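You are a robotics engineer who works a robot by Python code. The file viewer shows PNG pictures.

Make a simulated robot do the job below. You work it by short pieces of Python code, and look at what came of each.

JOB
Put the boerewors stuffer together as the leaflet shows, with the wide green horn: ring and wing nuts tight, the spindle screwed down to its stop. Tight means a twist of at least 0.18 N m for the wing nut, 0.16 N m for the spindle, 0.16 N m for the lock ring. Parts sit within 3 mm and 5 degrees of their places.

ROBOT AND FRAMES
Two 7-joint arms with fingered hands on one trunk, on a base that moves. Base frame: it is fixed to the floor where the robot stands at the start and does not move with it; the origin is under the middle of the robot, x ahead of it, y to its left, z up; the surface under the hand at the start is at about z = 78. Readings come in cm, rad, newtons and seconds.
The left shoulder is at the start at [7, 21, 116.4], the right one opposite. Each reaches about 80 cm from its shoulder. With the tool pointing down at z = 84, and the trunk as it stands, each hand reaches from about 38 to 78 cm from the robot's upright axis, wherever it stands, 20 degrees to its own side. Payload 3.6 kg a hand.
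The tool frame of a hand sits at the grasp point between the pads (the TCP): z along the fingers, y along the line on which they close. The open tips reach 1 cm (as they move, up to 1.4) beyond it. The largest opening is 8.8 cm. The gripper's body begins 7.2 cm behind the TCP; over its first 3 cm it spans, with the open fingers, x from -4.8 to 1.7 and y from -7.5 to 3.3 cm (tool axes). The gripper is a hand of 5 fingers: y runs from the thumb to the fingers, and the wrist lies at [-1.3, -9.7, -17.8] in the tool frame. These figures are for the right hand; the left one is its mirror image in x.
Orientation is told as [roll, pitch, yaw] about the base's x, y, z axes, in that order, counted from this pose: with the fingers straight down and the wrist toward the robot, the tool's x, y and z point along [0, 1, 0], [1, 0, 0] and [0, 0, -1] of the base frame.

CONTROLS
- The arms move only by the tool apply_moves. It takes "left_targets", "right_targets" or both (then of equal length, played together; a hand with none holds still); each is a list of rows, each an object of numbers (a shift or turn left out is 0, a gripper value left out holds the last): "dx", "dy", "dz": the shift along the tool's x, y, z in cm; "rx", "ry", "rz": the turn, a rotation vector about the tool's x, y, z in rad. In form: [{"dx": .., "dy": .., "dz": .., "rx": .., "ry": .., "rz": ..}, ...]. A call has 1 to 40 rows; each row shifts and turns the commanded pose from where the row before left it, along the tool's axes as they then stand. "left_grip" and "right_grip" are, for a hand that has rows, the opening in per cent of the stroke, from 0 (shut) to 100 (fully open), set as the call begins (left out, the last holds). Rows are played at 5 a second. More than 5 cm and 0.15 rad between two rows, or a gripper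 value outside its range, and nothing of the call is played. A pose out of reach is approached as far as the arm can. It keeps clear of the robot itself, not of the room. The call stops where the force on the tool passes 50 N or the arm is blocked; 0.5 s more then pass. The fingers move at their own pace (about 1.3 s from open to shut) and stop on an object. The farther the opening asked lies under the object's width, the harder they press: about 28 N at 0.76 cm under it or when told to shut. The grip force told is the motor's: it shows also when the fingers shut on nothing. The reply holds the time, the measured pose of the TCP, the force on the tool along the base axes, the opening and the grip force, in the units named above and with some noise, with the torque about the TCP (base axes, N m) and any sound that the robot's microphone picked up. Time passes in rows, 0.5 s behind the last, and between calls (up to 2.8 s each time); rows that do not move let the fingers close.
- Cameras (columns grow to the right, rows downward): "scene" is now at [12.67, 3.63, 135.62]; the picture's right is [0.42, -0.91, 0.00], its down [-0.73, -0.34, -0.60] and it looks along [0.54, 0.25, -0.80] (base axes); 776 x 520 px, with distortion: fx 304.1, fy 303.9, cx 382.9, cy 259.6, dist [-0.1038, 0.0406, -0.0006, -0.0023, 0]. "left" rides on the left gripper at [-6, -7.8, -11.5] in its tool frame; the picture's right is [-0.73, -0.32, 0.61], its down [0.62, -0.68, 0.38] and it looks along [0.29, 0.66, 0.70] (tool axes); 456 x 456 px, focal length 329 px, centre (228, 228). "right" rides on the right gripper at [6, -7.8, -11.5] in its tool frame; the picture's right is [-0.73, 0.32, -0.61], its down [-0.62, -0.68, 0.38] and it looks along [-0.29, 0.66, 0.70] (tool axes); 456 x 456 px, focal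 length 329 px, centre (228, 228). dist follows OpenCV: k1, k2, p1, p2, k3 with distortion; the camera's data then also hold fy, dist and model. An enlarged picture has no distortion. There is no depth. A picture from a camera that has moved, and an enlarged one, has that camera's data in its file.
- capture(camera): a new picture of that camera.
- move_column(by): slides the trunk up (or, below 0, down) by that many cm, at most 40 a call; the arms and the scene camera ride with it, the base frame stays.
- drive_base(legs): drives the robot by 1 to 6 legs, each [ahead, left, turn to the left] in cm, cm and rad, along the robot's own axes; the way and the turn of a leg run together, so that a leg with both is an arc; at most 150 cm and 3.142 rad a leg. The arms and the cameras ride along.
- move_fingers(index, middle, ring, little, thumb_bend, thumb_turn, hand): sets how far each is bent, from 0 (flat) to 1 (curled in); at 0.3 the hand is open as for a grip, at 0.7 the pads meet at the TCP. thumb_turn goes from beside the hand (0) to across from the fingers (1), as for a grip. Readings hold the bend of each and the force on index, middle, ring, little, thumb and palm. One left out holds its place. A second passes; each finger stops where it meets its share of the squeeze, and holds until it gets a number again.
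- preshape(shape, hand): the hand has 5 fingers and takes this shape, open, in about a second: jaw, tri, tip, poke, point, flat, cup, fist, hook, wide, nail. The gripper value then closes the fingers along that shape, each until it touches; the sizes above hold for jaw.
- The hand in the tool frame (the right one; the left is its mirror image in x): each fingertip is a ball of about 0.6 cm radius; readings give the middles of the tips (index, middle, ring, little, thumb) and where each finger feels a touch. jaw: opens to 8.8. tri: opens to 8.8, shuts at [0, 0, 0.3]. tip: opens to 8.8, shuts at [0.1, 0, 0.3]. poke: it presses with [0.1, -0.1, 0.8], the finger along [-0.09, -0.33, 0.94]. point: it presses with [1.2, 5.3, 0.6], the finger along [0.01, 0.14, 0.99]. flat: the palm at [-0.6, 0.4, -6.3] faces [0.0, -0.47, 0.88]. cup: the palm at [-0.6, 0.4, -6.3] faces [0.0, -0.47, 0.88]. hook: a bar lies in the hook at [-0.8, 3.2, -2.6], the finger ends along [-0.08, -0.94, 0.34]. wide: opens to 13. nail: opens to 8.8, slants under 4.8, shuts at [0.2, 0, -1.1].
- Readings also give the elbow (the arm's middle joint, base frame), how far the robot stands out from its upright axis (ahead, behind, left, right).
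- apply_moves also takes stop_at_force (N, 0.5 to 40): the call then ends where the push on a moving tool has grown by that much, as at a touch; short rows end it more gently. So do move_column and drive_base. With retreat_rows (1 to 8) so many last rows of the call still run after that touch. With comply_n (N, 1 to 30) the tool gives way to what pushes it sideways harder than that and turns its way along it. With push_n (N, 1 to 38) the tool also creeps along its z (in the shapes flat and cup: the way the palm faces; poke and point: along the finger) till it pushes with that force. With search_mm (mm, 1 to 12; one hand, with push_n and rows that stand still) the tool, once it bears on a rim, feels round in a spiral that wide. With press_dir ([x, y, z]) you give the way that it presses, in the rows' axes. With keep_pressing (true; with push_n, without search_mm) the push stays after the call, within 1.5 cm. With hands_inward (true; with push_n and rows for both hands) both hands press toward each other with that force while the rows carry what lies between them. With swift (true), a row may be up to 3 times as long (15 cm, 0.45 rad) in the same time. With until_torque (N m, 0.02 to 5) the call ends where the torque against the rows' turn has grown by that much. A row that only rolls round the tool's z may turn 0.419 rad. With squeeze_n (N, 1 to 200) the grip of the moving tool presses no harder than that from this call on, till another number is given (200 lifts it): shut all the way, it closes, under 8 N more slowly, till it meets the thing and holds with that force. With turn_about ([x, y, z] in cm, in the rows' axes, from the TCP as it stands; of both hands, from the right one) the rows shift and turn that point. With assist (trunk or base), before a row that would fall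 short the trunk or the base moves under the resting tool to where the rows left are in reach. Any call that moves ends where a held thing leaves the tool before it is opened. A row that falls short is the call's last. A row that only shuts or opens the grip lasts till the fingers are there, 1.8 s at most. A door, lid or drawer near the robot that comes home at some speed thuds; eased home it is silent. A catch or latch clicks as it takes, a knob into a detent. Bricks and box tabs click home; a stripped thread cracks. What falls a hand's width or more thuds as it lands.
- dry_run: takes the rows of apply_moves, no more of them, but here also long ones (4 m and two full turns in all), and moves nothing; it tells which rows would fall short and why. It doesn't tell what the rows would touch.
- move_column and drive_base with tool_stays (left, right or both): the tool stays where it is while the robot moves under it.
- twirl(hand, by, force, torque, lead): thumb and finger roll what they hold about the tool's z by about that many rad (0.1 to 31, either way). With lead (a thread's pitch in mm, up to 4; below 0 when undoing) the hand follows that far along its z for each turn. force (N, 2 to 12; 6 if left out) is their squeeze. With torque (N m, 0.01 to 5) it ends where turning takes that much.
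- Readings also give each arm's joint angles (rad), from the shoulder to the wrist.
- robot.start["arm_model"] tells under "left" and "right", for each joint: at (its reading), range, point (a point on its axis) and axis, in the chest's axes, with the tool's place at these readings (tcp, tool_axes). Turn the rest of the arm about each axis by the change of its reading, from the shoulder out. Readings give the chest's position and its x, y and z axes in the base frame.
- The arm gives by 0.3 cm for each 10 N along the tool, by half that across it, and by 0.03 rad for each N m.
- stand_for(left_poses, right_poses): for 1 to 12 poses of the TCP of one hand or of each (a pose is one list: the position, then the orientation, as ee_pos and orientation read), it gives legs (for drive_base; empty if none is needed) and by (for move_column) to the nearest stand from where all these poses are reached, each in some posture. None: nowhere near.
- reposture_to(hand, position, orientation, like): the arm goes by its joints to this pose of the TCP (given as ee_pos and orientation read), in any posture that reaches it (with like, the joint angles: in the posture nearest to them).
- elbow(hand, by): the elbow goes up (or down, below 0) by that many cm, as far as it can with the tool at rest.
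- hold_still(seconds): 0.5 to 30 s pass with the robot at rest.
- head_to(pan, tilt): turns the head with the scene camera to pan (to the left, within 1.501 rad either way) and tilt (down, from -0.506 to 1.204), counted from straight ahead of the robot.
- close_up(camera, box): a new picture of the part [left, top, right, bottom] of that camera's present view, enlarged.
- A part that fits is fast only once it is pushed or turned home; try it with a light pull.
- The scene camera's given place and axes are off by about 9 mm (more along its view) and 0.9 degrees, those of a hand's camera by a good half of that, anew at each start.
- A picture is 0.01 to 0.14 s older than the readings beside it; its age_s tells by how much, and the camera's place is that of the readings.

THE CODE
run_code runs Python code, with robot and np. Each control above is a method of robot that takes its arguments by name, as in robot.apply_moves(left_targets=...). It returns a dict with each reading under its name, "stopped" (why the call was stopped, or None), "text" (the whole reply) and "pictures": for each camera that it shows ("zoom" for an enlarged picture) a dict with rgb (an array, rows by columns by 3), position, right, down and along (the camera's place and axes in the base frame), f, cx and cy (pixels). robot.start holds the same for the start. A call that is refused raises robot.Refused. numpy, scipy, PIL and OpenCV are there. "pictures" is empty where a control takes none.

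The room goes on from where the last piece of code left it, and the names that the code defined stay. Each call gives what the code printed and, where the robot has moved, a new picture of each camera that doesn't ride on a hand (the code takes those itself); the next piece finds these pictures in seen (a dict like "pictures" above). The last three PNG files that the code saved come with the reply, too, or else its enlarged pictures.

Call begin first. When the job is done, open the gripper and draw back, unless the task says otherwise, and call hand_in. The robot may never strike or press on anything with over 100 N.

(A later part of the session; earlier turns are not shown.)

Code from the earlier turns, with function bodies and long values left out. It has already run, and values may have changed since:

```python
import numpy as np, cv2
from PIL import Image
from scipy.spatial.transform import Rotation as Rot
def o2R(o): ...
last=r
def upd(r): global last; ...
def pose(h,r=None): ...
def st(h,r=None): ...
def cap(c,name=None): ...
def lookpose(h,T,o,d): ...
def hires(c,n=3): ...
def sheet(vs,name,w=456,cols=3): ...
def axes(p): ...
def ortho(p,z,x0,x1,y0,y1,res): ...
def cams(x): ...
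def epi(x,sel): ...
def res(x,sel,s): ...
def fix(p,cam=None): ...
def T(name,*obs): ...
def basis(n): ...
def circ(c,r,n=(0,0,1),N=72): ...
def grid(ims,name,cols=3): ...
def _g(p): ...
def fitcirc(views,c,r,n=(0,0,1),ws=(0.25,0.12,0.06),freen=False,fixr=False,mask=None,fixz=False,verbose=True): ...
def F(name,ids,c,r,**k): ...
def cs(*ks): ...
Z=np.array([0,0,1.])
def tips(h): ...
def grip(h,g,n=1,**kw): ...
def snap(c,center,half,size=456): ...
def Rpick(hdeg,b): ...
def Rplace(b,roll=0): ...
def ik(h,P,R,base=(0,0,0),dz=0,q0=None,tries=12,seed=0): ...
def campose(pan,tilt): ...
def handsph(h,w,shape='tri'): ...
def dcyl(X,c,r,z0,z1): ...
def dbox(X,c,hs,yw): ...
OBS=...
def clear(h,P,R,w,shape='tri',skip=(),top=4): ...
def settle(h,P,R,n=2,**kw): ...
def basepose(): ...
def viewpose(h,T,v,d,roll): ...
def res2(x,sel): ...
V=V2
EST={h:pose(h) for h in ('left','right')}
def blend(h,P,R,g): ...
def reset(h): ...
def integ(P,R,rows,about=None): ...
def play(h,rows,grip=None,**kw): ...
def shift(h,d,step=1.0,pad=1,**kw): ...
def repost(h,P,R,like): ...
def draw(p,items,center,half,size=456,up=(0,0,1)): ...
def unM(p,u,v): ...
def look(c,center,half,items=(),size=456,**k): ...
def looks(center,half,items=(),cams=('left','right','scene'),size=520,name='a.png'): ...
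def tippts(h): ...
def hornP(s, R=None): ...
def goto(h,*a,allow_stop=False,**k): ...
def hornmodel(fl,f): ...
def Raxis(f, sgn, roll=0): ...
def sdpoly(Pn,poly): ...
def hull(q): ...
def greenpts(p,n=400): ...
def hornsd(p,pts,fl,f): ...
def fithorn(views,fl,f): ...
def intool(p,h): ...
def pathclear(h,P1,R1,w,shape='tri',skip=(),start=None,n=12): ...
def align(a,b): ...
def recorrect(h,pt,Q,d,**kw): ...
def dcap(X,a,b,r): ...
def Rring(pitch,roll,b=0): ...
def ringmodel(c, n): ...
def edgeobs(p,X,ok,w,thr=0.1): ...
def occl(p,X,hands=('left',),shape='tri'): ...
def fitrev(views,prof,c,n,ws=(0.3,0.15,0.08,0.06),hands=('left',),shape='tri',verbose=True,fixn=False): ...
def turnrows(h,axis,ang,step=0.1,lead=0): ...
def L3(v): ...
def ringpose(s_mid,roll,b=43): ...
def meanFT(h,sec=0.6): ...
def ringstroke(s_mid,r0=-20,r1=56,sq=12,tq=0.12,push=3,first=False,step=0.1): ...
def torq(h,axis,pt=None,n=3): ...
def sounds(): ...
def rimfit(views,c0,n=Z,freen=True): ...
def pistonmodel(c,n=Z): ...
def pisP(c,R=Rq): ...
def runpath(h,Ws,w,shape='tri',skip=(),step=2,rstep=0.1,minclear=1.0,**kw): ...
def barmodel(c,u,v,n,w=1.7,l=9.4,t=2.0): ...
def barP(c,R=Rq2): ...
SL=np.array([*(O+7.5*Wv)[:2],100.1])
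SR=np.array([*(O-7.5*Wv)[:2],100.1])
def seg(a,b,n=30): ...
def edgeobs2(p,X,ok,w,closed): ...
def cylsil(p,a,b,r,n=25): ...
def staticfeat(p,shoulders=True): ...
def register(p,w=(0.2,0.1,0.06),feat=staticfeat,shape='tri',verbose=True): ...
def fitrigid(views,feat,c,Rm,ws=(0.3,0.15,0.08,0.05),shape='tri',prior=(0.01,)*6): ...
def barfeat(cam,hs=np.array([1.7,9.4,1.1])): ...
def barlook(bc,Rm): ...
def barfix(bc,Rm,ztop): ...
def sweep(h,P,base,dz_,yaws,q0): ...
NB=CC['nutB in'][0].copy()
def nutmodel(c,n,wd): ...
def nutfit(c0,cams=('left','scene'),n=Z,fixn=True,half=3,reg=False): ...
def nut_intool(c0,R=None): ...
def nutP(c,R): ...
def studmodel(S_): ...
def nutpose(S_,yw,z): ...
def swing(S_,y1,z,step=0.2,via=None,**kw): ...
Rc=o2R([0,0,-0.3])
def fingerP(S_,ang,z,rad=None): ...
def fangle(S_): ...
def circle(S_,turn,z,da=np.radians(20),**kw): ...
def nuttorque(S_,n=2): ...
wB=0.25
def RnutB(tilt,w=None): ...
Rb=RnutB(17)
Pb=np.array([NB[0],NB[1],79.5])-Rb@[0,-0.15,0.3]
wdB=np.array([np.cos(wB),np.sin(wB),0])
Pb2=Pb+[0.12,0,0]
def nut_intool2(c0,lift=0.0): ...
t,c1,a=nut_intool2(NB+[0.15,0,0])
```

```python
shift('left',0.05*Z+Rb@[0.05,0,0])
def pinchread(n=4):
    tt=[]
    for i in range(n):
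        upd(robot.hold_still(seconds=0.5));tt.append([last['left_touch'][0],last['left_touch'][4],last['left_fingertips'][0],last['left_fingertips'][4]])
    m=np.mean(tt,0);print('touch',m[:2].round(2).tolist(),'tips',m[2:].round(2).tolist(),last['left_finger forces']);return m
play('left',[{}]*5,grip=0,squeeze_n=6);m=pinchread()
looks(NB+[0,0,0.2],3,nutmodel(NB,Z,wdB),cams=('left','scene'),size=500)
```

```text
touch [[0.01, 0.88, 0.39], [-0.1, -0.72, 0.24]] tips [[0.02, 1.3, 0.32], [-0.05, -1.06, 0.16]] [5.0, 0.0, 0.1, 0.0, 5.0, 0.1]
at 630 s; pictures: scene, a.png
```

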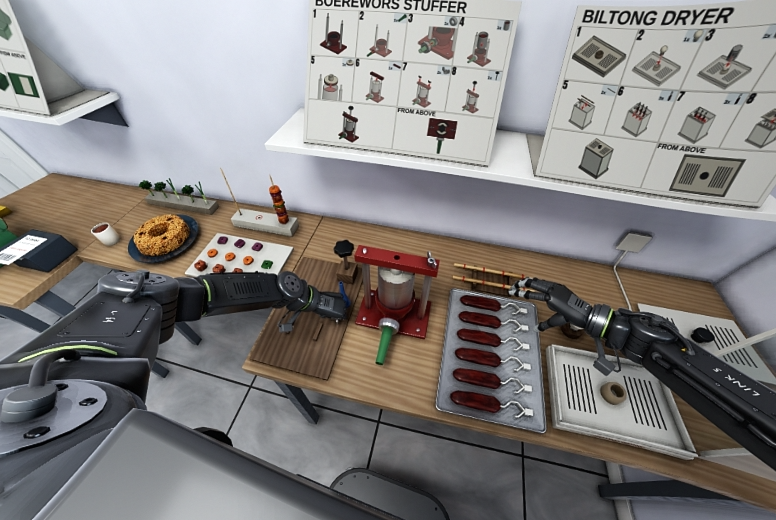

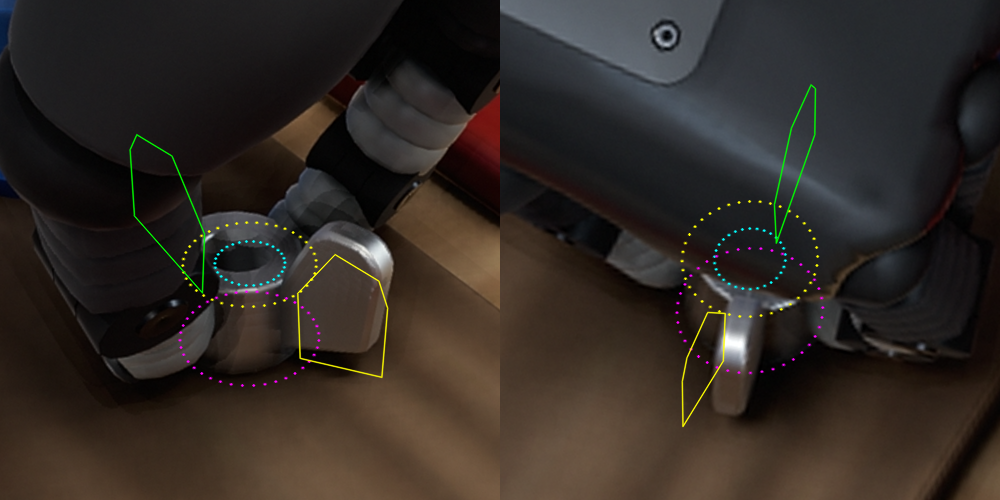

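```python
P,R=EST['left']
nt=np.array([-0.03,0.08,0.3])+R.T@(0.5*Z)
Rn=Rot.from_euler('z',0.2-(wB-np.pi/2)).as_matrix()@R
del OBS['nutB']
shift('left',0.8*Z,step=0.4,pad=0);print(last['left_touch'],last['stopped'])
runpath('left',[(P+[-3,0,8],R),(np.array([45,14,104.5]),Rot.from_euler('z',-0.5).as_matrix()@Rn),(nutP(SL+5.4*Z,Rn),Rn),(nutP(SL+4.7*Z,Rn),Rn)],1.4,'tip',step=2.5,rstep=0.12,minclear=0.3)
wn=np.array([np.cos(0.2+np.pi/2+0.17),np.sin(0.2+np.pi/2+0.17),0])
looks(SL+3.8*Z,2.8,nutmodel(SL+4.7*Z,Z,wn)+studmodel(SL),size=600)
```

```text
[[0.03, 0.85, 0.49], None, None, None, [-0.08, -0.82, 0.3]] None
('board', 0.96, 5) ('bar', 3.65, 2) ('postL', 1.2, 0) ('postL', 0.7, 5) 19 every row is in reach
left: P=[ 53.27  11.71 104.51] o=[0.297, 0.002, 0.198] F=[0.0, -0.4, -0.7] T=[0.0, 0.02, 0.01] w=1.24 gf=6.4 ff=[5.7, 0.0, 0.0, 0.0, 5.6, 0.1] q=[ 1.52  0.71 -1.89  1.8   0.74 -1.39  1.4 ] elbow=[29.18, 29.01, 131.95] t=634.9 stopped=None ["left joints allow a turn about the tool's z of: [2.094, -0.873]"] {'left_touch': [[-0.06, 0.82, 0.31], None, None, None, [-0.06, -0.65, 0.25]]}
at 635 s; pictures: scene, a.png
```

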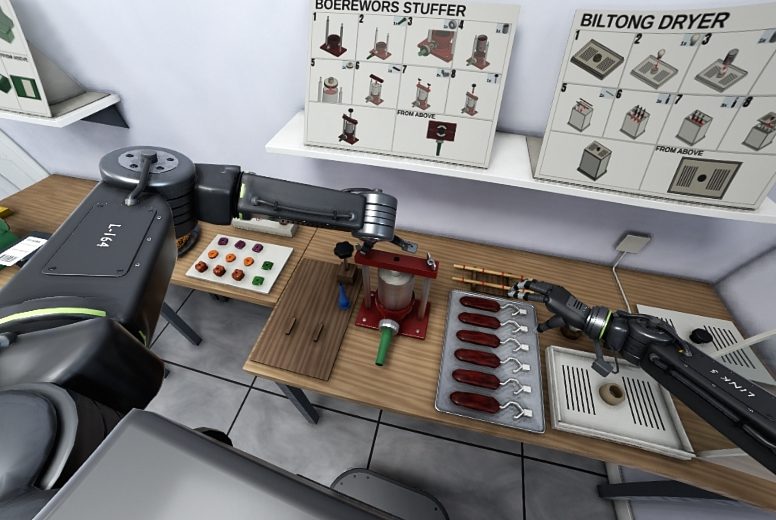

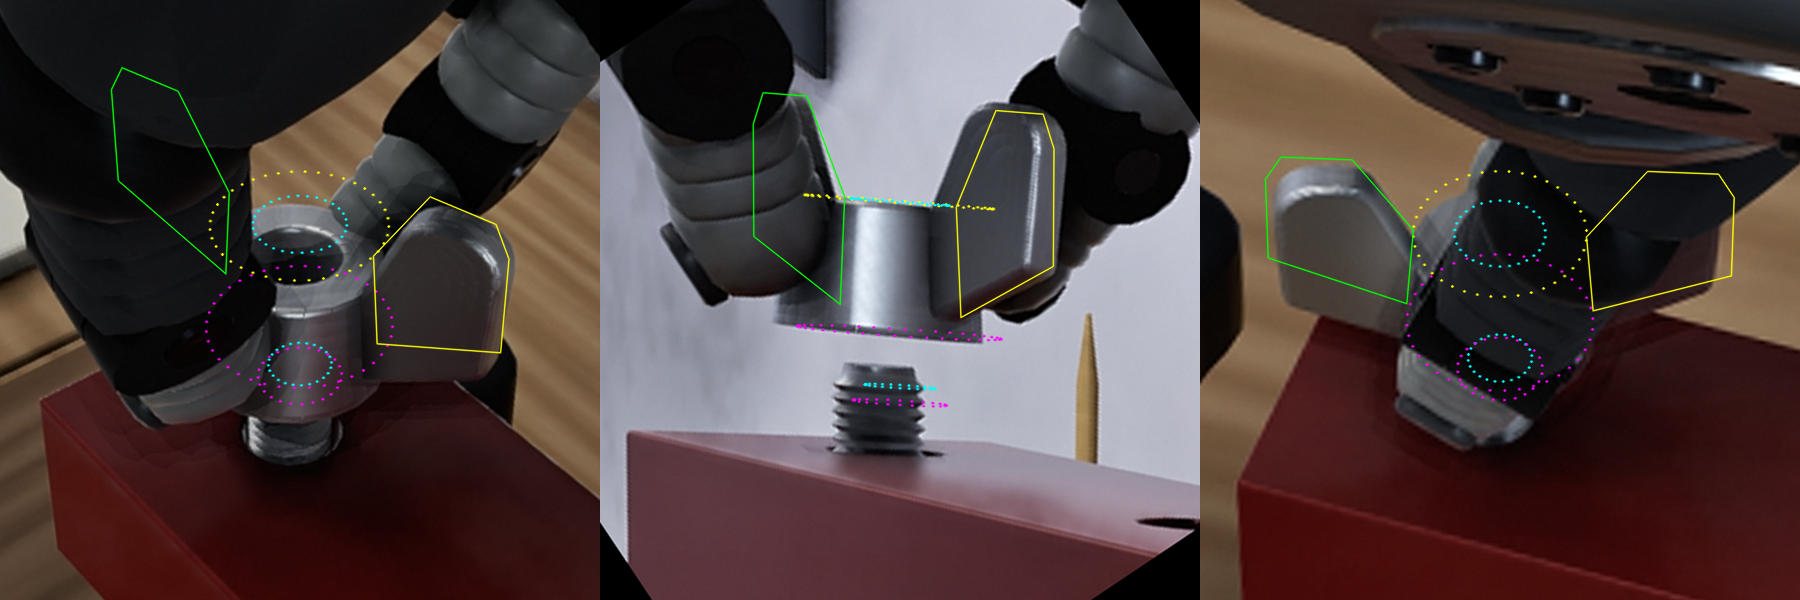

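```python
P,R=EST['left']
rv=np.cross(Z,np.array([0.93,-0.36,0]))*(-0.02)
recorrect('left',SL+3.4*Z,Rot.from_rotvec(rv).as_matrix(),[0,0.02,0],pad=0,quiet=True)
shift('left',-0.9*Z,step=0.08,stop_at_force=1.5,pad=2);st('left')
P,R=pose('left')
looks(SL+3.4*Z,2.6,studmodel(SL),size=520)
```

```text
left: P=[ 53.2   11.74 103.98] o=[0.29, -0.019, 0.196] F=[0.7, 0.1, 1.0] T=[-0.02, 0.02, -0.01] w=1.26 gf=5.8 ff=[5.6, 0.0, 0.0, 0.1, 5.7, 0.0] q=[ 1.61  0.68 -2.05  1.8   0.75 -1.31  1.5 ] elbow=[29.97, 28.34, 134.09] t=638.5 stopped=stopped in row 13 (left hand): the force on the tool changed by as much as was asked; the commanded pose now lies on the row's line, as far along as the tool got ["left joints allow a turn about the tool's z of: [2.269, -0.873]", "stopped in row 13 (left hand): the force on the tool changed by as much as was asked; the commanded pose now lies on the row's line, as far along as the tool got"] {'left_touch': [[0.04, 0.74, 0.32], None, None, None, [-0.08, -0.68, 0.32]]}
at 638 s; pictures: scene, a.png
```

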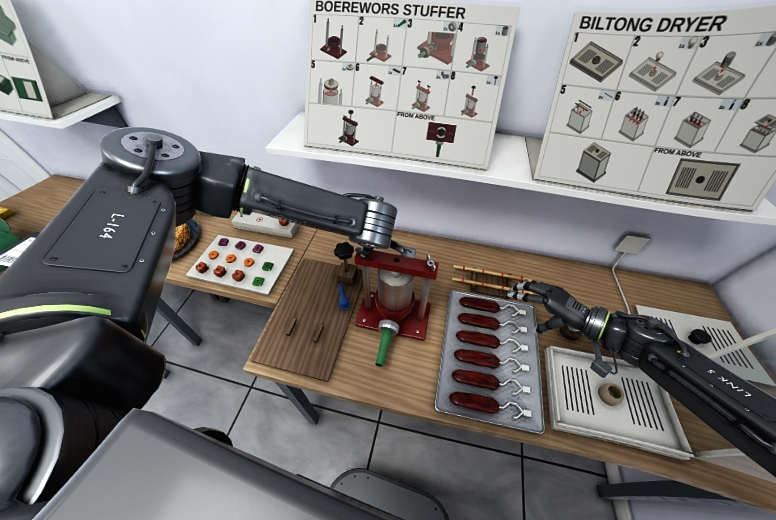

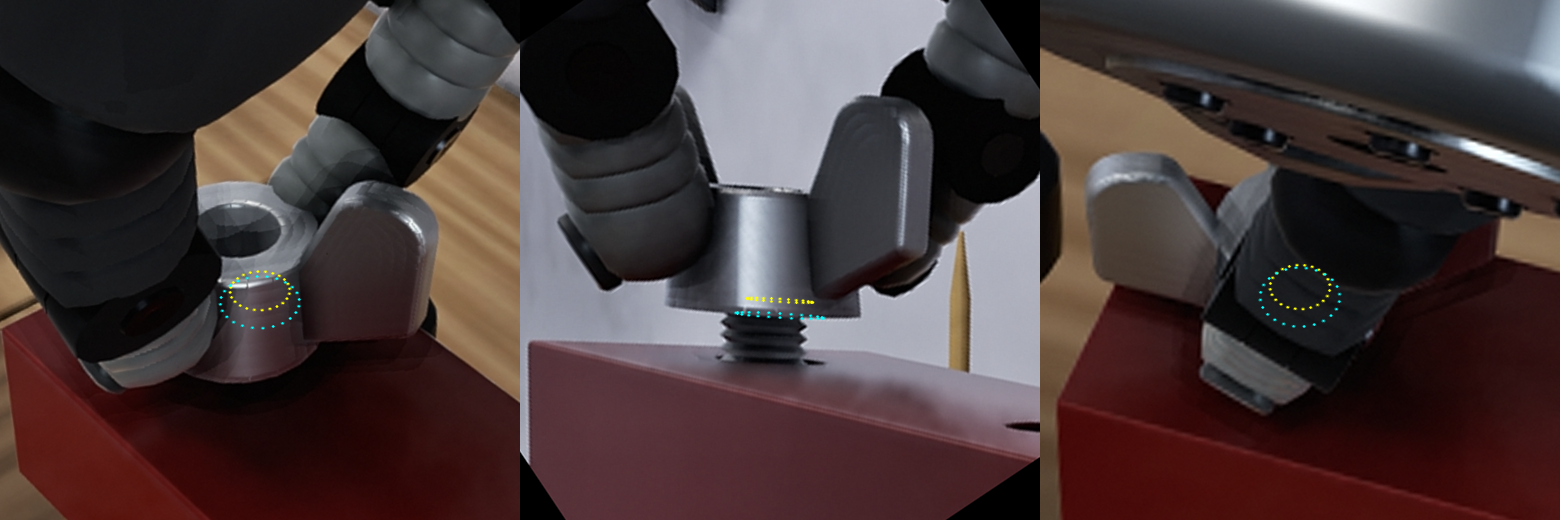

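```python
play('left',[{}]*2,grip=0,squeeze_n=8)
R=EST['left'][1]
for ang in (2.2,2.0,1.8,1.6):
    rows=turnrows('left',-Z,ang,0.12)
    t=robot.dry_run(left_targets=rows)['text']
    if t.startswith('every'): break
print(ang,t.split('\n')[0],[clear('left',EST['left'][0],Rot.from_euler('z',-a).as_matrix()@R,1.3,'tip',skip=('postL','bar'),top=1) for a in (0.5,1,1.5,ang)])
play('left',rows+[{}],turn_about=[-0.03,0.03,0.3],push_n=1.5,press_dir=L3(R.T@-Z),until_torque=0.1);st('left')
ims=[look(c,SL+3.2*Z,2.6,[],450) for c in ('left','right','scene')]
play('left',[{}]*3,grip=55)
shift('left',3.2*Z,step=1,pad=0,stop_at_force=2)
ims+=[look(c,SL+3.2*Z,2.6,[],450) for c in ('left','right','scene')]
grid(ims,'a.png')
```

```text
2.2 every row is in reach [[('barrel', 5.25, 0)], [('barrel', 5.0, 0)], [('barrel', 4.88, 0)], [('barrel', 4.91, 0)]]
left: P=[ 53.11  11.72 103.85] o=[0.295, -0.022, -2.001] F=[-0.4, -0.3, 2.4] T=[-0.04, -0.03, 0.01] w=1.19 gf=7.7 ff=[7.8, 0.0, 0.0, 0.0, 7.7, 0.0] q=[ 1.41  0.82 -1.74  1.24  2.32 -1.1  -1.97] elbow=[27.1, 31.6, 130.18] t=643.3 stopped=None ["left joints allow a turn about the tool's z of: [1.571, -1.222]"] {'left_touch': [[-0.11, 0.79, 0.34], None, None, None, [-0.03, -0.68, 0.31]]}
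at 647 s; pictures: scene, a.png
```

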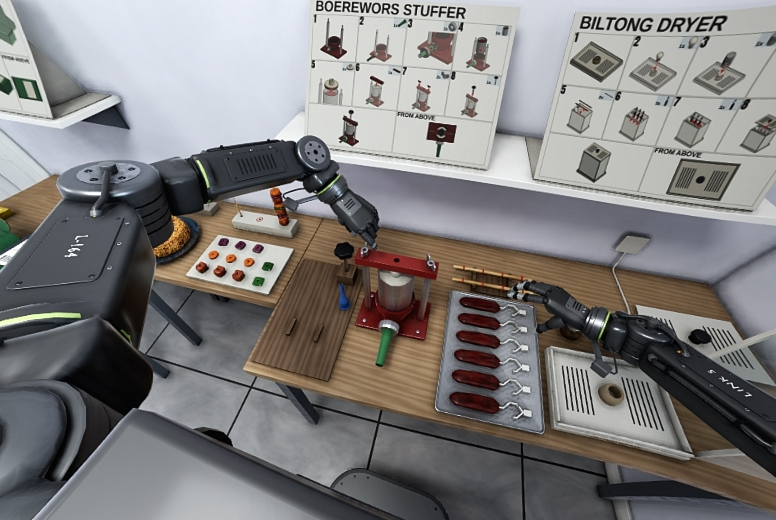

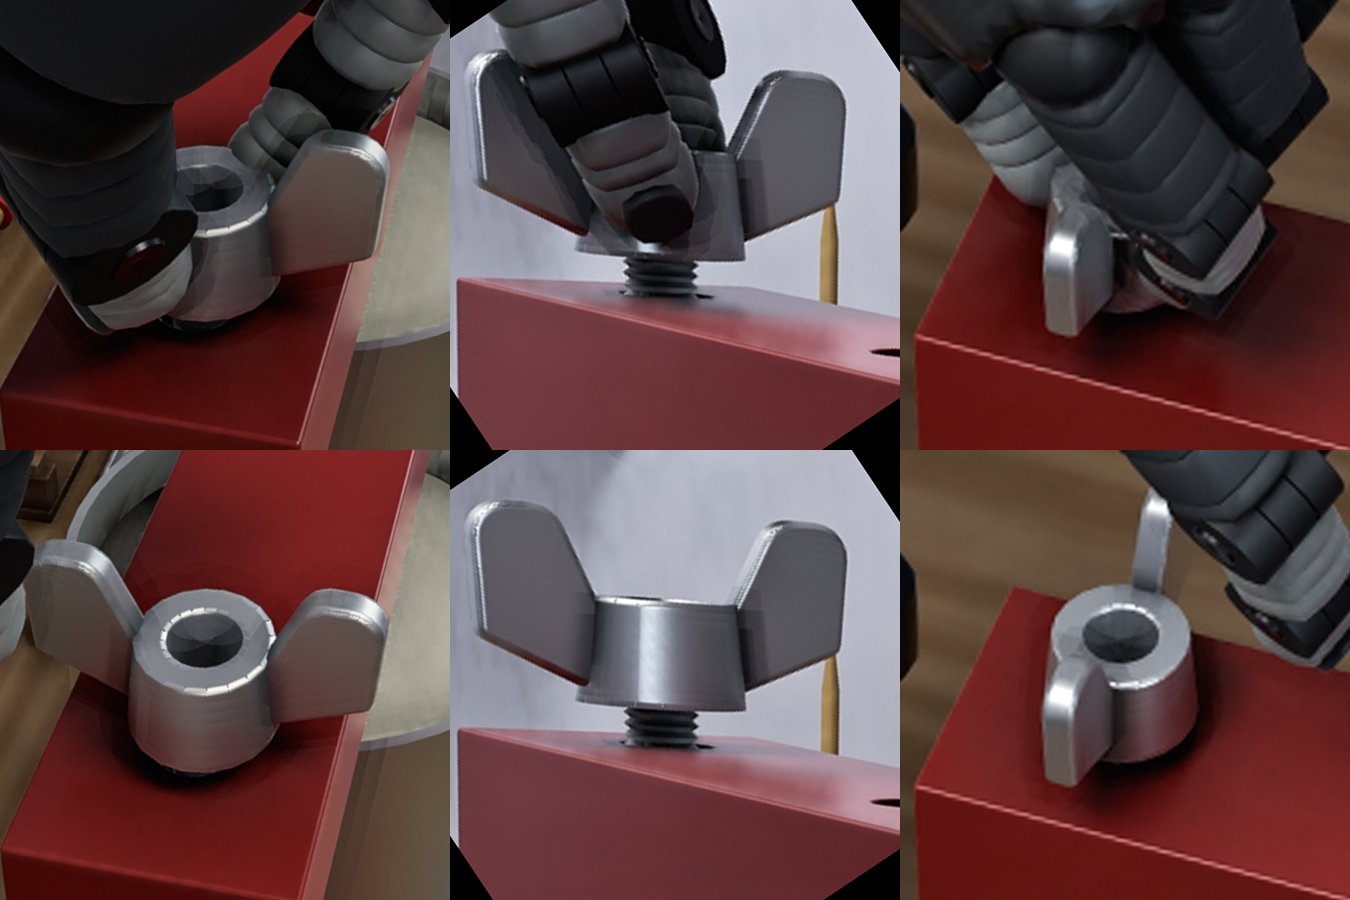

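```python
goto('left',fingerP(SL,np.pi/2,107.5),Rc,step=1.5,rstep=0.14,pad=0,quiet=True)
upd(robot.preshape(shape='point',hand='left'));play('left',[{}]*3);tips('left')
goto('left',fingerP(SL,np.pi/2,103.85),Rc,step=0.6,stop_at_force=2,quiet=True)
ims=[]
for i in range(5):
    circle(SL,2*np.pi,103.85-0.07*i,stop_at_force=5)
    print(i,last['stopped'],last['left_force'],last['left_finger forces'][0],np.round(fangle(SL),2),last['left_fingertips'][0],sounds())
    ims.append(look('right',SL+3.2*Z,2.6,[],360))
    if last['stopped']: break
grid(ims,'b.png',5)
looks(SL+3.4*Z,3.2,studmodel(SL),size=520)
```

```text
point 0.01 [0.29, 1.0, 1.0, 1.0, 0.98, 0.87] [[-1.14, 5.22, -0.02], [0.76, -0.6, -4.87], [2.12, -0.72, -5.26], [3.06, -0.81, -5.57], [-1.49, 2.54, -2.33]]
0 None [-2.2, 1.3, 0.2] 1.4 [  1.61   1.92 103.84] [-1.09, 5.09, 0.05] []
1 None [-1.2, 1.3, 0.0] 1.5 [  1.59   1.87 103.77] [-1.11, 5.09, 0.0] []
2 None [-1.1, 1.4, -0.3] 2.2 [  1.61   1.85 103.67] [-1.12, 5.28, -0.05] []
3 stopped in row 20 (left hand): the force on the tool changed by as much as was asked; the commanded pose now lies on the row's line, as far along as the tool got [-5.8, -0.6, 0.6] 5.0 [  1.78   1.77 103.61] [-1.12, 5.16, 0.04] []
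at 679 s; pictures: scene, b.png, a.png
```

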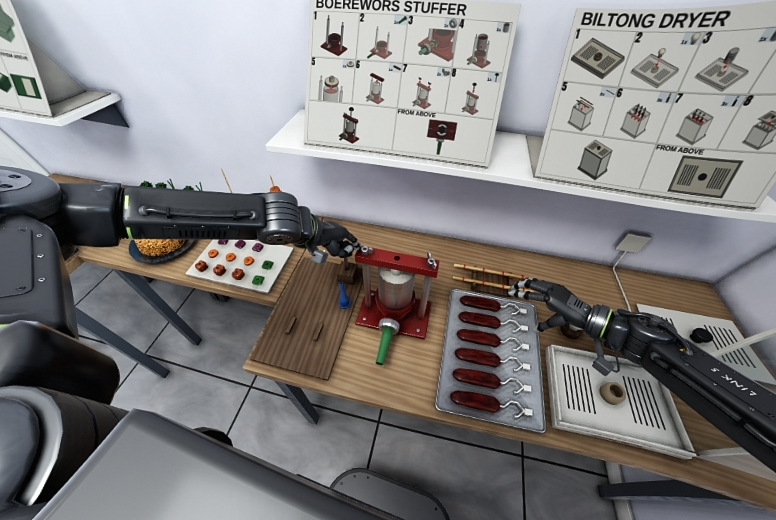

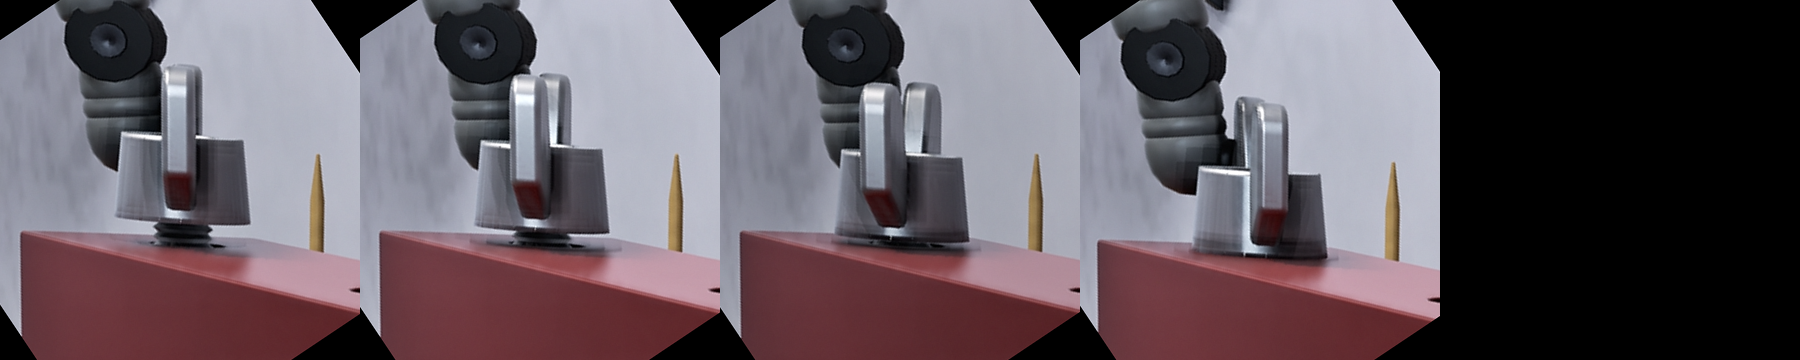

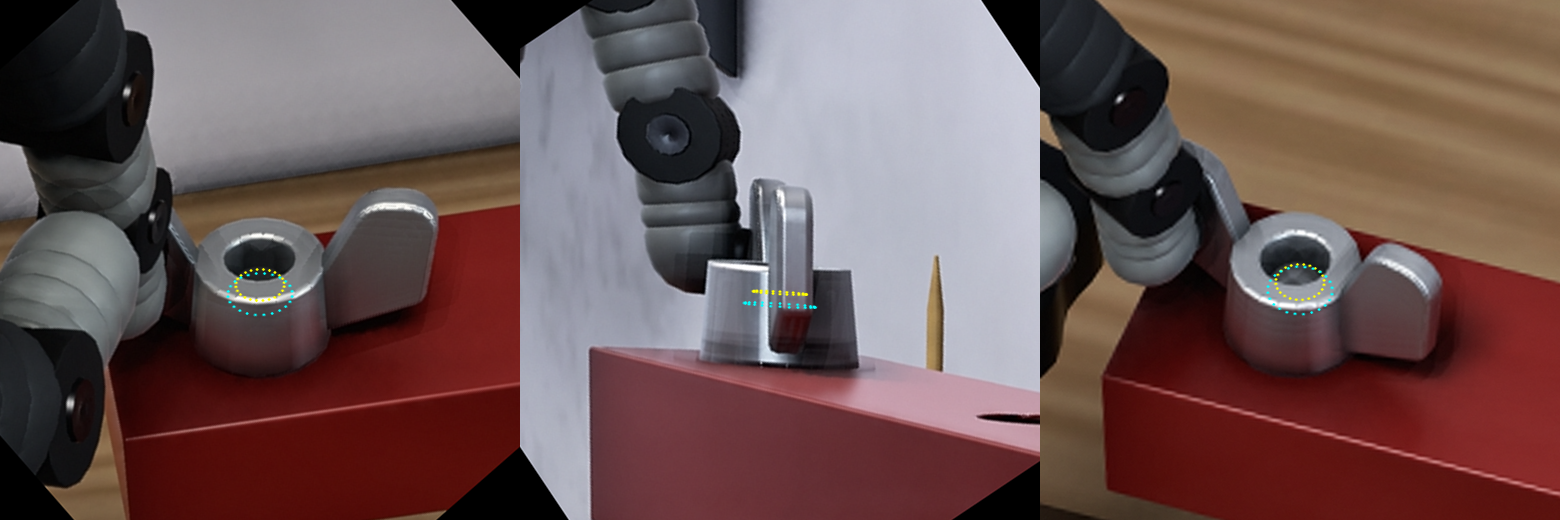

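```python
hist=[]
for i in range(14):
    a0,r0,z0=fangle(SL)
    goto('left',fingerP(SL,a0-0.085,103.6,rad=1.9),Rc,check=False,quiet=True,pad=0);sn=sounds()
    ta,tb,F_=nuttorque(SL);hist.append((ta+tb)/2)
    print(i,np.round(fangle(SL),2),'T %.3f %.3f'%(ta,tb),F_,'%.1f'%np.hypot(*F_[:2]),last['left_fingertips'][0],sn)
    if (len(hist)>1 and np.mean(hist[-2:])>0.258) or sn or np.linalg.norm(F_)>20: break
ims=[look(c,SL+3.4*Z,3.2,[],450) for c in ('left','right','scene')]
a0,r0,z0=fangle(SL)
goto('left',fingerP(SL,a0+0.75,103.7,rad=2.1),Rc,check=False,step=0.4,pad=1);tips('left')
shift('left',4*Z,step=1.5,pad=0)
ims+=[look(c,SL+3.4*Z,3.2,[],450) for c in ('left','right','scene')]
grid(ims,'a.png')
```

```text
0 [  1.7    1.9  103.58] T 0.111 0.144 [-5.99 -1.25 -1.55] 6.1 [-1.17, 5.29, -0.04] []
1 [  1.63   1.9  103.6 ] T 0.133 0.166 [-7.5  -0.99 -0.78] 7.6 [-1.09, 5.31, 0.06] []
2 [  1.56   1.92 103.6 ] T 0.143 0.150 [-7.14  0.23 -0.29] 7.1 [-1.05, 5.21, -0.13] []
3 [  1.49   1.89 103.64] T 0.146 0.167 [-8.5   0.15  0.5 ] 8.5 [-1.14, 5.22, -0.04] []
4 [  1.42   1.91 103.62] T 0.156 0.156 [-10.58   0.7    0.85] 10.6 [-1.15, 5.21, 0.07] []
5 [  1.36   1.91 103.63] T 0.176 0.181 [-12.47   1.41   2.56] 12.5 [-1.02, 5.07, 0.15] []
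6 [  1.3    1.9  103.61] T 0.177 0.187 [-12.96   1.17   0.16] 13.0 [-1.05, 5.21, -0.14] []
7 [  1.23   1.94 103.57] T 0.218 0.234 [-11.82   4.09   2.7 ] 12.5 [-1.12, 5.26, 0.1] []
8 [  1.15   1.93 103.57] T 0.191 0.167 [-10.77   5.06   1.86] 11.9 [-1.09, 5.09, 0.04] []
9 [  1.09   1.92 103.57] T 0.227 0.260 [-10.94   5.5    1.22] 12.2 [-1.07, 5.0, -0.11] []
10 [  1.04   2.   103.57] T 0.224 0.200 [-10.68   6.28   1.15] 12.4 [-1.15, 5.09, 0.06] []
11 [  0.99   1.98 103.6 ] T 0.255 0.252 [-11.23   6.61   1.94] 13.0 [-1.19, 4.78, -0.07] []
12 [  0.93   1.95 103.57] T 0.279 0.285 [-11.81   8.9    0.73] 14.8 [-1.12, 5.02, -0.01] []
left: P=[ 48.73  16.34 103.56] o=[0.007, 0.006, -0.291] F=[-1.0, 5.2, -3.2] T=[0.08, 0.09, 0.24] w=0.02 gf=0.1 ff=[5.1, 0.0, 0.0, 0.0, 0.1, 0.0] q=[ 1.61  1.15 -2.02  1.96  0.9  -0.69  0.87] elbow=[19.44, 37.95, 133.26] t=706.2 stopped=None ["left joints allow a turn about the tool's z of: [0.175, -2.269]"] {'left_touch': [[-1.6, 6.6, -0.16], None, None, None, None]}
   est err [ 0.15 -0.03 -0.04]
point 0.02 [0.2, 1.0, 1.0, 1.0, 0.98, 0.87] [[-1.16, 6.02, -0.37], [0.76, -0.6, -4.87], [2.12, -0.72, -5.26], [3.06, -0.81, -5.57], [-1.49, 2.54, -2.33]]
at 707 s; pictures: scene, a.png
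```

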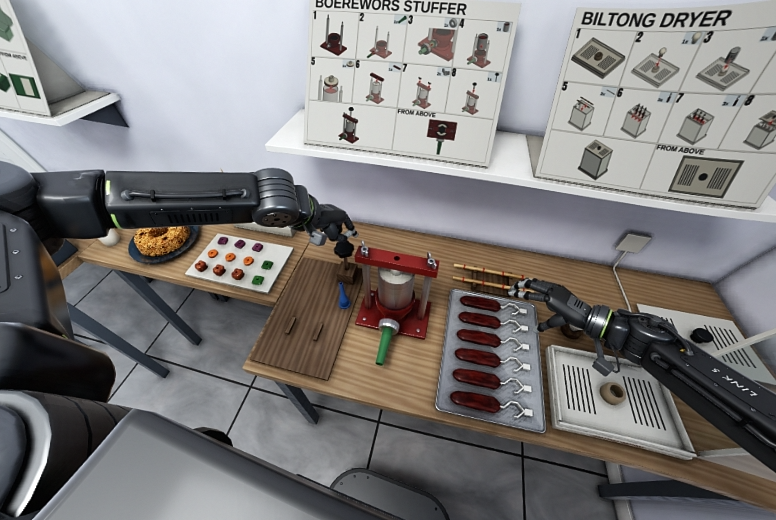

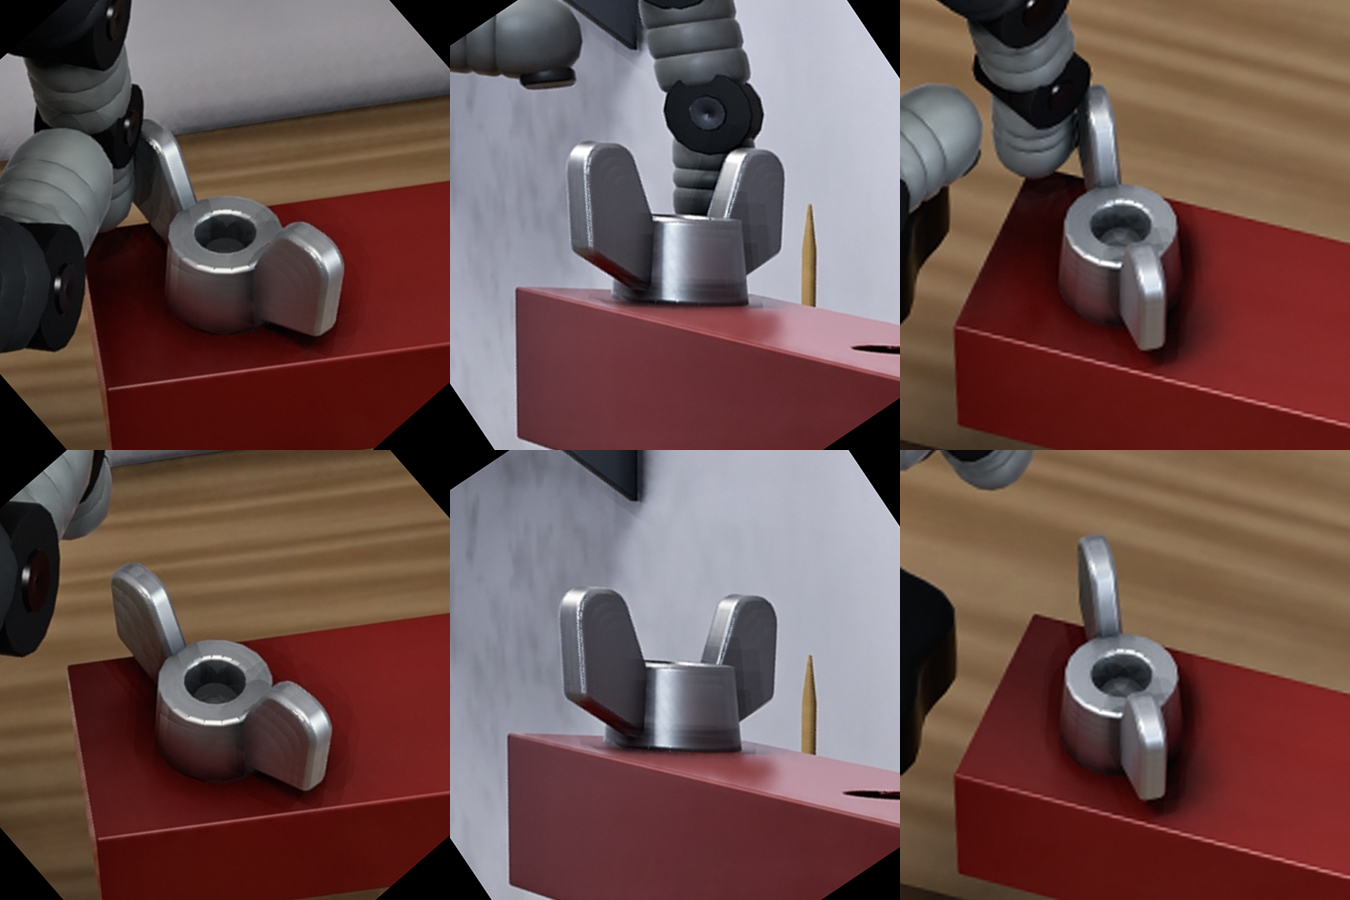

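```python
OBS['nutL']=lambda X:dcyl(X,SL,2.2,102.3,104.5)
goto('left',[50,24,104],o2R([0,0,-0.3]),step=2,pad=0,quiet=True)
upd(robot.preshape(shape='tri',hand='left'));play('left',[{}]*2,grip=84)
KN=np.array([61.06,21.46,92.23])
runpath('left',[(np.array([57,24,99.5]),o2R([0,0,-0.3]))],7.4,minclear=1.5)
a=snap('left',KN,4);b=snap('scene',KN,4)
def orth(p,c,half,n=500):
    im,_=ortho(p,c[2],c[0]-half,c[0]+half,c[1]-half,c[1]+half,2*half/n);return im[:n,:n]
grid([orth(a,KN,4),orth(b,KN,4),orth(V[5],KN,4),draw(snap('scene',KN-6*Z,9),[circ(KN,2.9),circ(KN-1.7*Z,2.9),circ([61.23,21.64,83.07],0.7)],KN-6*Z,8,500)],'a.png',4)
```

```text
('knob', 6.08, 0) 5 every row is in reach
left: P=[57.14 23.88 99.59] o=[0.002, -0.003, -0.304] F=[0.4, 0.5, -0.5] T=[-0.02, 0.03, 0.01] w=7.51 gf=0.1 ff=[0.0, 0.0, 0.1, 0.0, 0.1, 0.1] q=[ 1.53  1.   -2.02  1.42  1.47 -0.45  0.22] elbow=[23.32, 35.36, 130.85] t=712.9 stopped=None ["left joints allow a turn about the tool's z of: [0.0, 0.0]"]
at 713 s; pictures: scene, a.png
```

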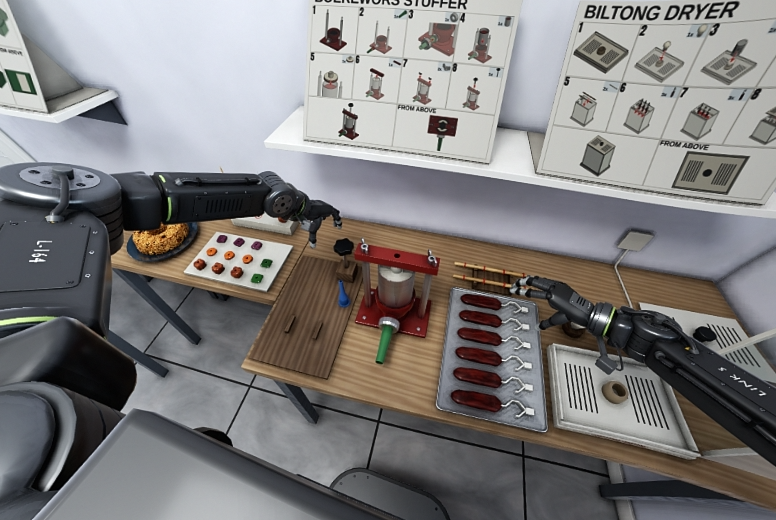

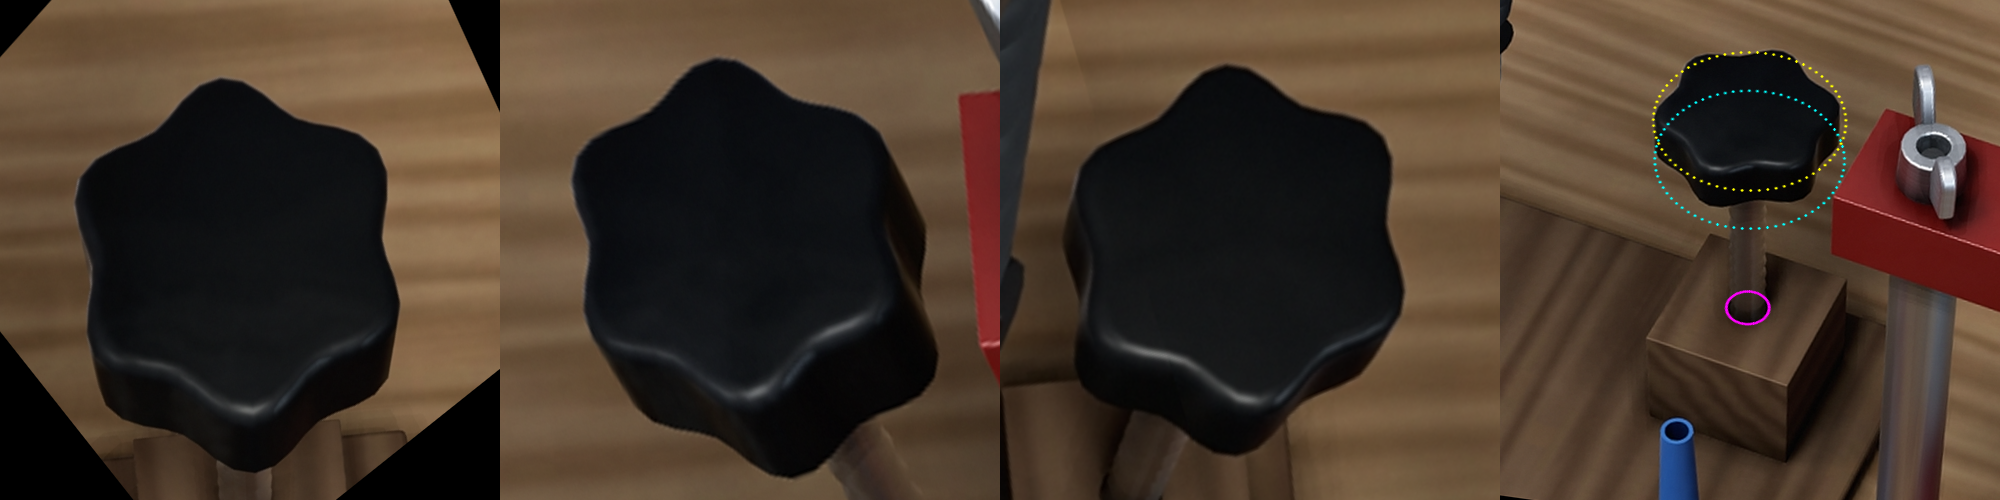

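```python
KN=np.array([61.23,21.65,92.2]);Rk=o2R([0,0,-0.44]);Pk=np.array([KN[0],KN[1],91.5])-Rk@[0,-0.2,0]
print(clear('left',Pk,Rk,6.8,skip=('knob',)),clear('left',Pk+[0,0,10],Rk,5,skip=('knob',)))
goto('left',Pk+[0,0,3],Rk,step=1.5,pad=0,quiet=True,grip=77)
goto('left',Pk,Rk,step=0.7,stop_at_force=3)
play('left',[{}]*4,grip=0,squeeze_n=7);st('left')
play('left',[{}]*1,grip=0,squeeze_n=12)
goto('left',Pk+[0,0,1.0],Rk,step=0.3,stop_at_force=5,pad=3)
goto('left',Pk+[0,0,5.2],Rk,step=0.6,stop_at_force=5,pad=3)
grid([look('left',KN+3*Z,7,[],600),look('scene',KN-1*Z,9,[],600),look('right',KN-1*Z,9,[],600)],'a.png')
```

```text
[('nutL', 3.15, 32), ('bar', 3.51, 32), ('postL', 4.51, 32), ('blue', 6.38, 10)] [('shelf', 4.24, 30), ('nutL', 8.41, 32), ('bar', 9.19, 11), ('postL', 10.37, 32)]
left: P=[61.48 21.63 91.62] o=[0.003, -0.002, -0.437] F=[-0.3, -0.4, 0.2] T=[0.0, 0.01, 0.02] w=6.7 gf=0.1 ff=[0.0, 0.0, 0.0, 0.0, 0.0, 0.1] q=[ 1.2   0.73 -1.75  0.93  1.9  -0.45 -0.46] elbow=[27.39, 29.45, 123.53] t=717.1 stopped=None ["left joints allow a turn about the tool's z of: [0.349, 0.0]"] 
   est err [0.02 0.02 0.04]
left: P=[61.49 21.62 91.6 ] o=[0.004, -0.002, -0.437] F=[0.4, -0.4, -0.2] T=[0.01, -0.01, -0.01] w=4.49 gf=7.3 ff=[4.2, 2.9, 0.0, 0.0, 7.0, 0.0] q=[ 1.2   0.73 -1.75  0.93  1.9  -0.45 -0.46] elbow=[27.57, 29.5, 123.39] t=719.2 stopped=None ["left joints allow a turn about the tool's z of: [0.349, 0.0]"] {'left_mean force': [0.02, -0.1, 0.18], 'left_touch': [[-0.62, 2.31, 0.31], [0.62, 2.32, 0.34], None, None, [0.01, -2.68, 0.31]]}
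left: P=[61.45 21.58 92.5 ] o=[0.003, -0.004, -0.437] F=[0.7, 0.2, -1.4] T=[-0.01, -0.02, 0.01] w=4.37 gf=11.5 ff=[6.5, 5.3, 0.1, 0.0, 11.2, 0.0] q=[ 1.24  0.75 -1.8   0.98  1.91 -0.43 -0.42] elbow=[27.57, 29.94, 124.58] t=722.2 stopped=None ["left joints allow a turn about the tool's z of: [0.524, 0.0]"] {'left_mean force': [-0.04, -0.05, -1.35], 'left_touch': [[-0.64, 2.38, 0.41], [0.6, 2.32, 0.28], None, None, [-0.07, -2.67, 0.31]]}
   est err [ 0.01  0.   -0.  ]
left: P=[61.45 21.4  96.76] o=[-0.002, 0.002, -0.444] F=[-0.2, -0.9, -0.1] T=[0.01, -0.01, 0.01] w=4.34 gf=12.2 ff=[6.8, 5.3, 0.0, 0.0, 12.2, 0.0] q=[ 1.35  0.81 -1.83  1.09  1.83 -0.49 -0.3 ] elbow=[26.83, 31.29, 127.13] t=724.6 stopped=None ["left joints allow a turn about the tool's z of: [0.524, 0.0]"] {'left_mean force': [-0.18, 0.18, -1.08], 'left_touch': [[-0.72, 2.42, 0.39], [0.63, 2.26, 0.32], None, None, [0.03, -2.71, 0.2]]}
   est err [ 0.01 -0.05  0.02]
at 725 s; pictures: scene, a.png
```

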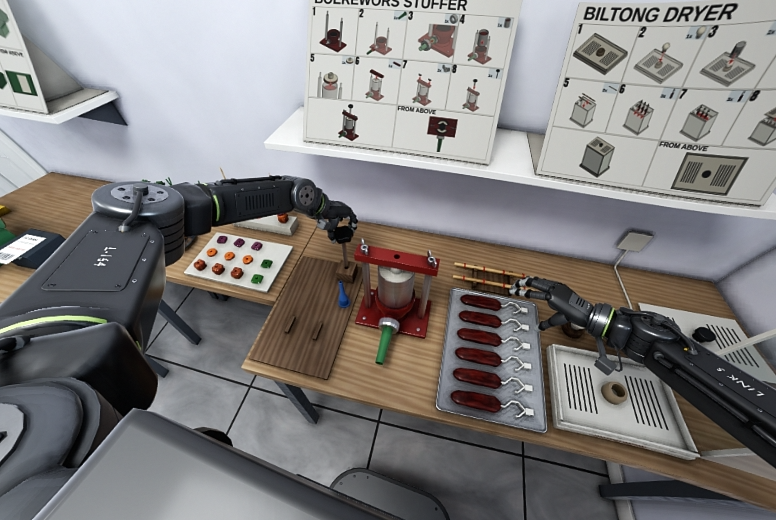

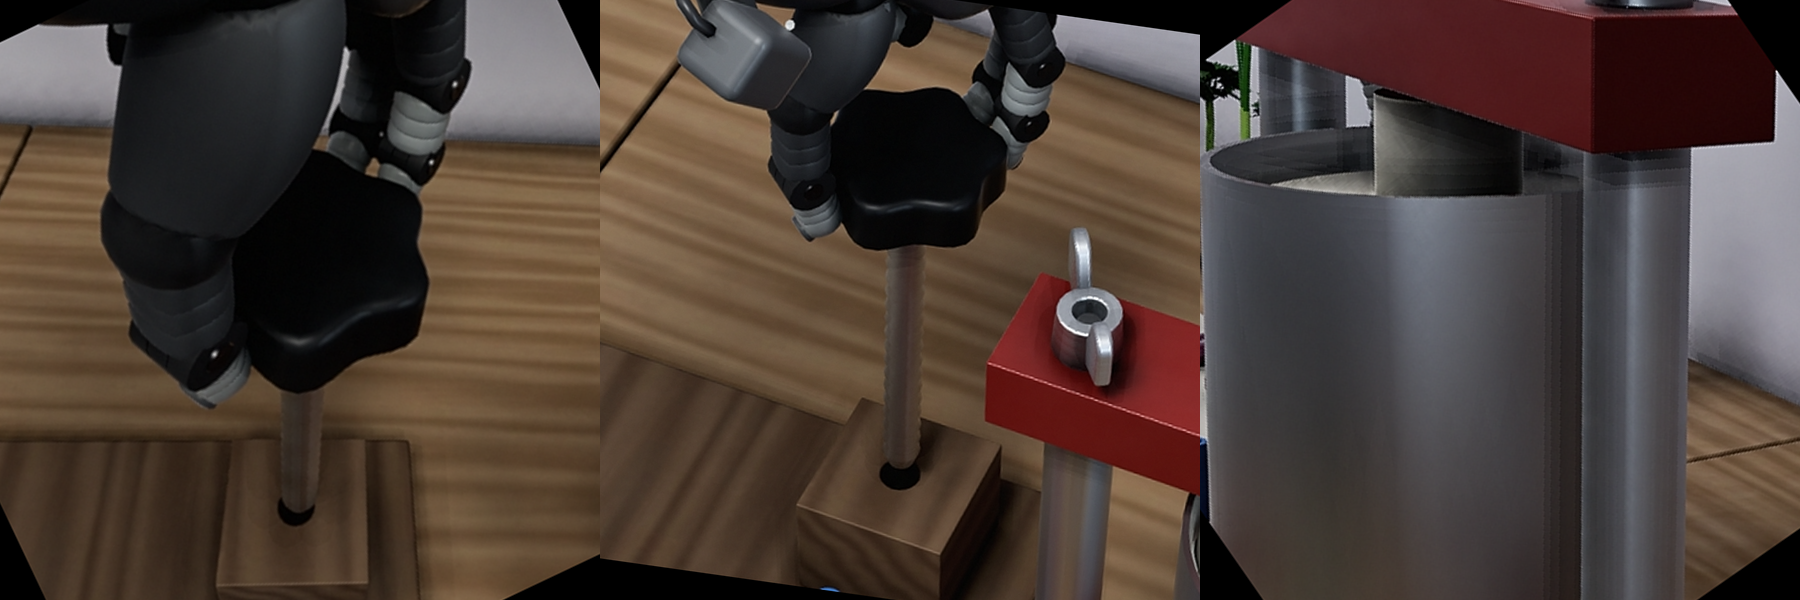

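```python
import inspect
print(OBS.keys() if isinstance(OBS,dict) else OBS)
st('left'); st('right')
looks(np.array([61.3,21.6,90.0]),12,[],cams=['scene','left','right'],size=500,name='a.png')
```

```text
dict_keys(['table', 'table2', 'board', 'blue', 'knob', 'holder', 'postL', 'postR', 'cup', 'plate', 'tray', 'skewer', 'shelf', 'horn', 'ring', 'barrel', 'bar', 'nutR', 'nutL'])
left: P=[61.45 21.4  96.76] o=[-0.002, 0.002, -0.444] F=[-0.2, -0.9, -0.1] T=[0.01, -0.01, 0.01] w=4.34 gf=12.2 ff=[6.8, 5.3, 0.0, 0.0, 12.2, 0.0] q=[ 1.35  0.81 -1.83  1.09  1.83 -0.49 -0.3 ] elbow=[26.83, 31.29, 127.13] t=724.6 stopped=None ["left joints allow a turn about the tool's z of: [0.524, 0.0]"] {'left_mean force': [-0.18, 0.18, -1.08], 'left_touch': [[-0.72, 2.42, 0.39], [0.63, 2.26, 0.32], None, None, [0.03, -2.71, 0.2]]}
right: P=[ 50.81 -24.42 100.08] o=[0.117, -0.647, 1.101] F=[0.4, -0.2, -0.5] T=[0.04, 0.0, 0.02] w=8.76 gf=0.1 ff=[0.1, 0.0, 0.1, 0.0, 0.1, 0.0] q=[ 0.82  0.92 -1.26  1.44 -0.4   0.64  1.44] elbow=[20.33, -53.42, 119.5] t=724.6 stopped=None ["left joints allow a turn about the tool's z of: [0.524, 0.0]"] {'right_mean force': [0.28, 0.11, 0.29]}
at 725 s; pictures: a.png
```

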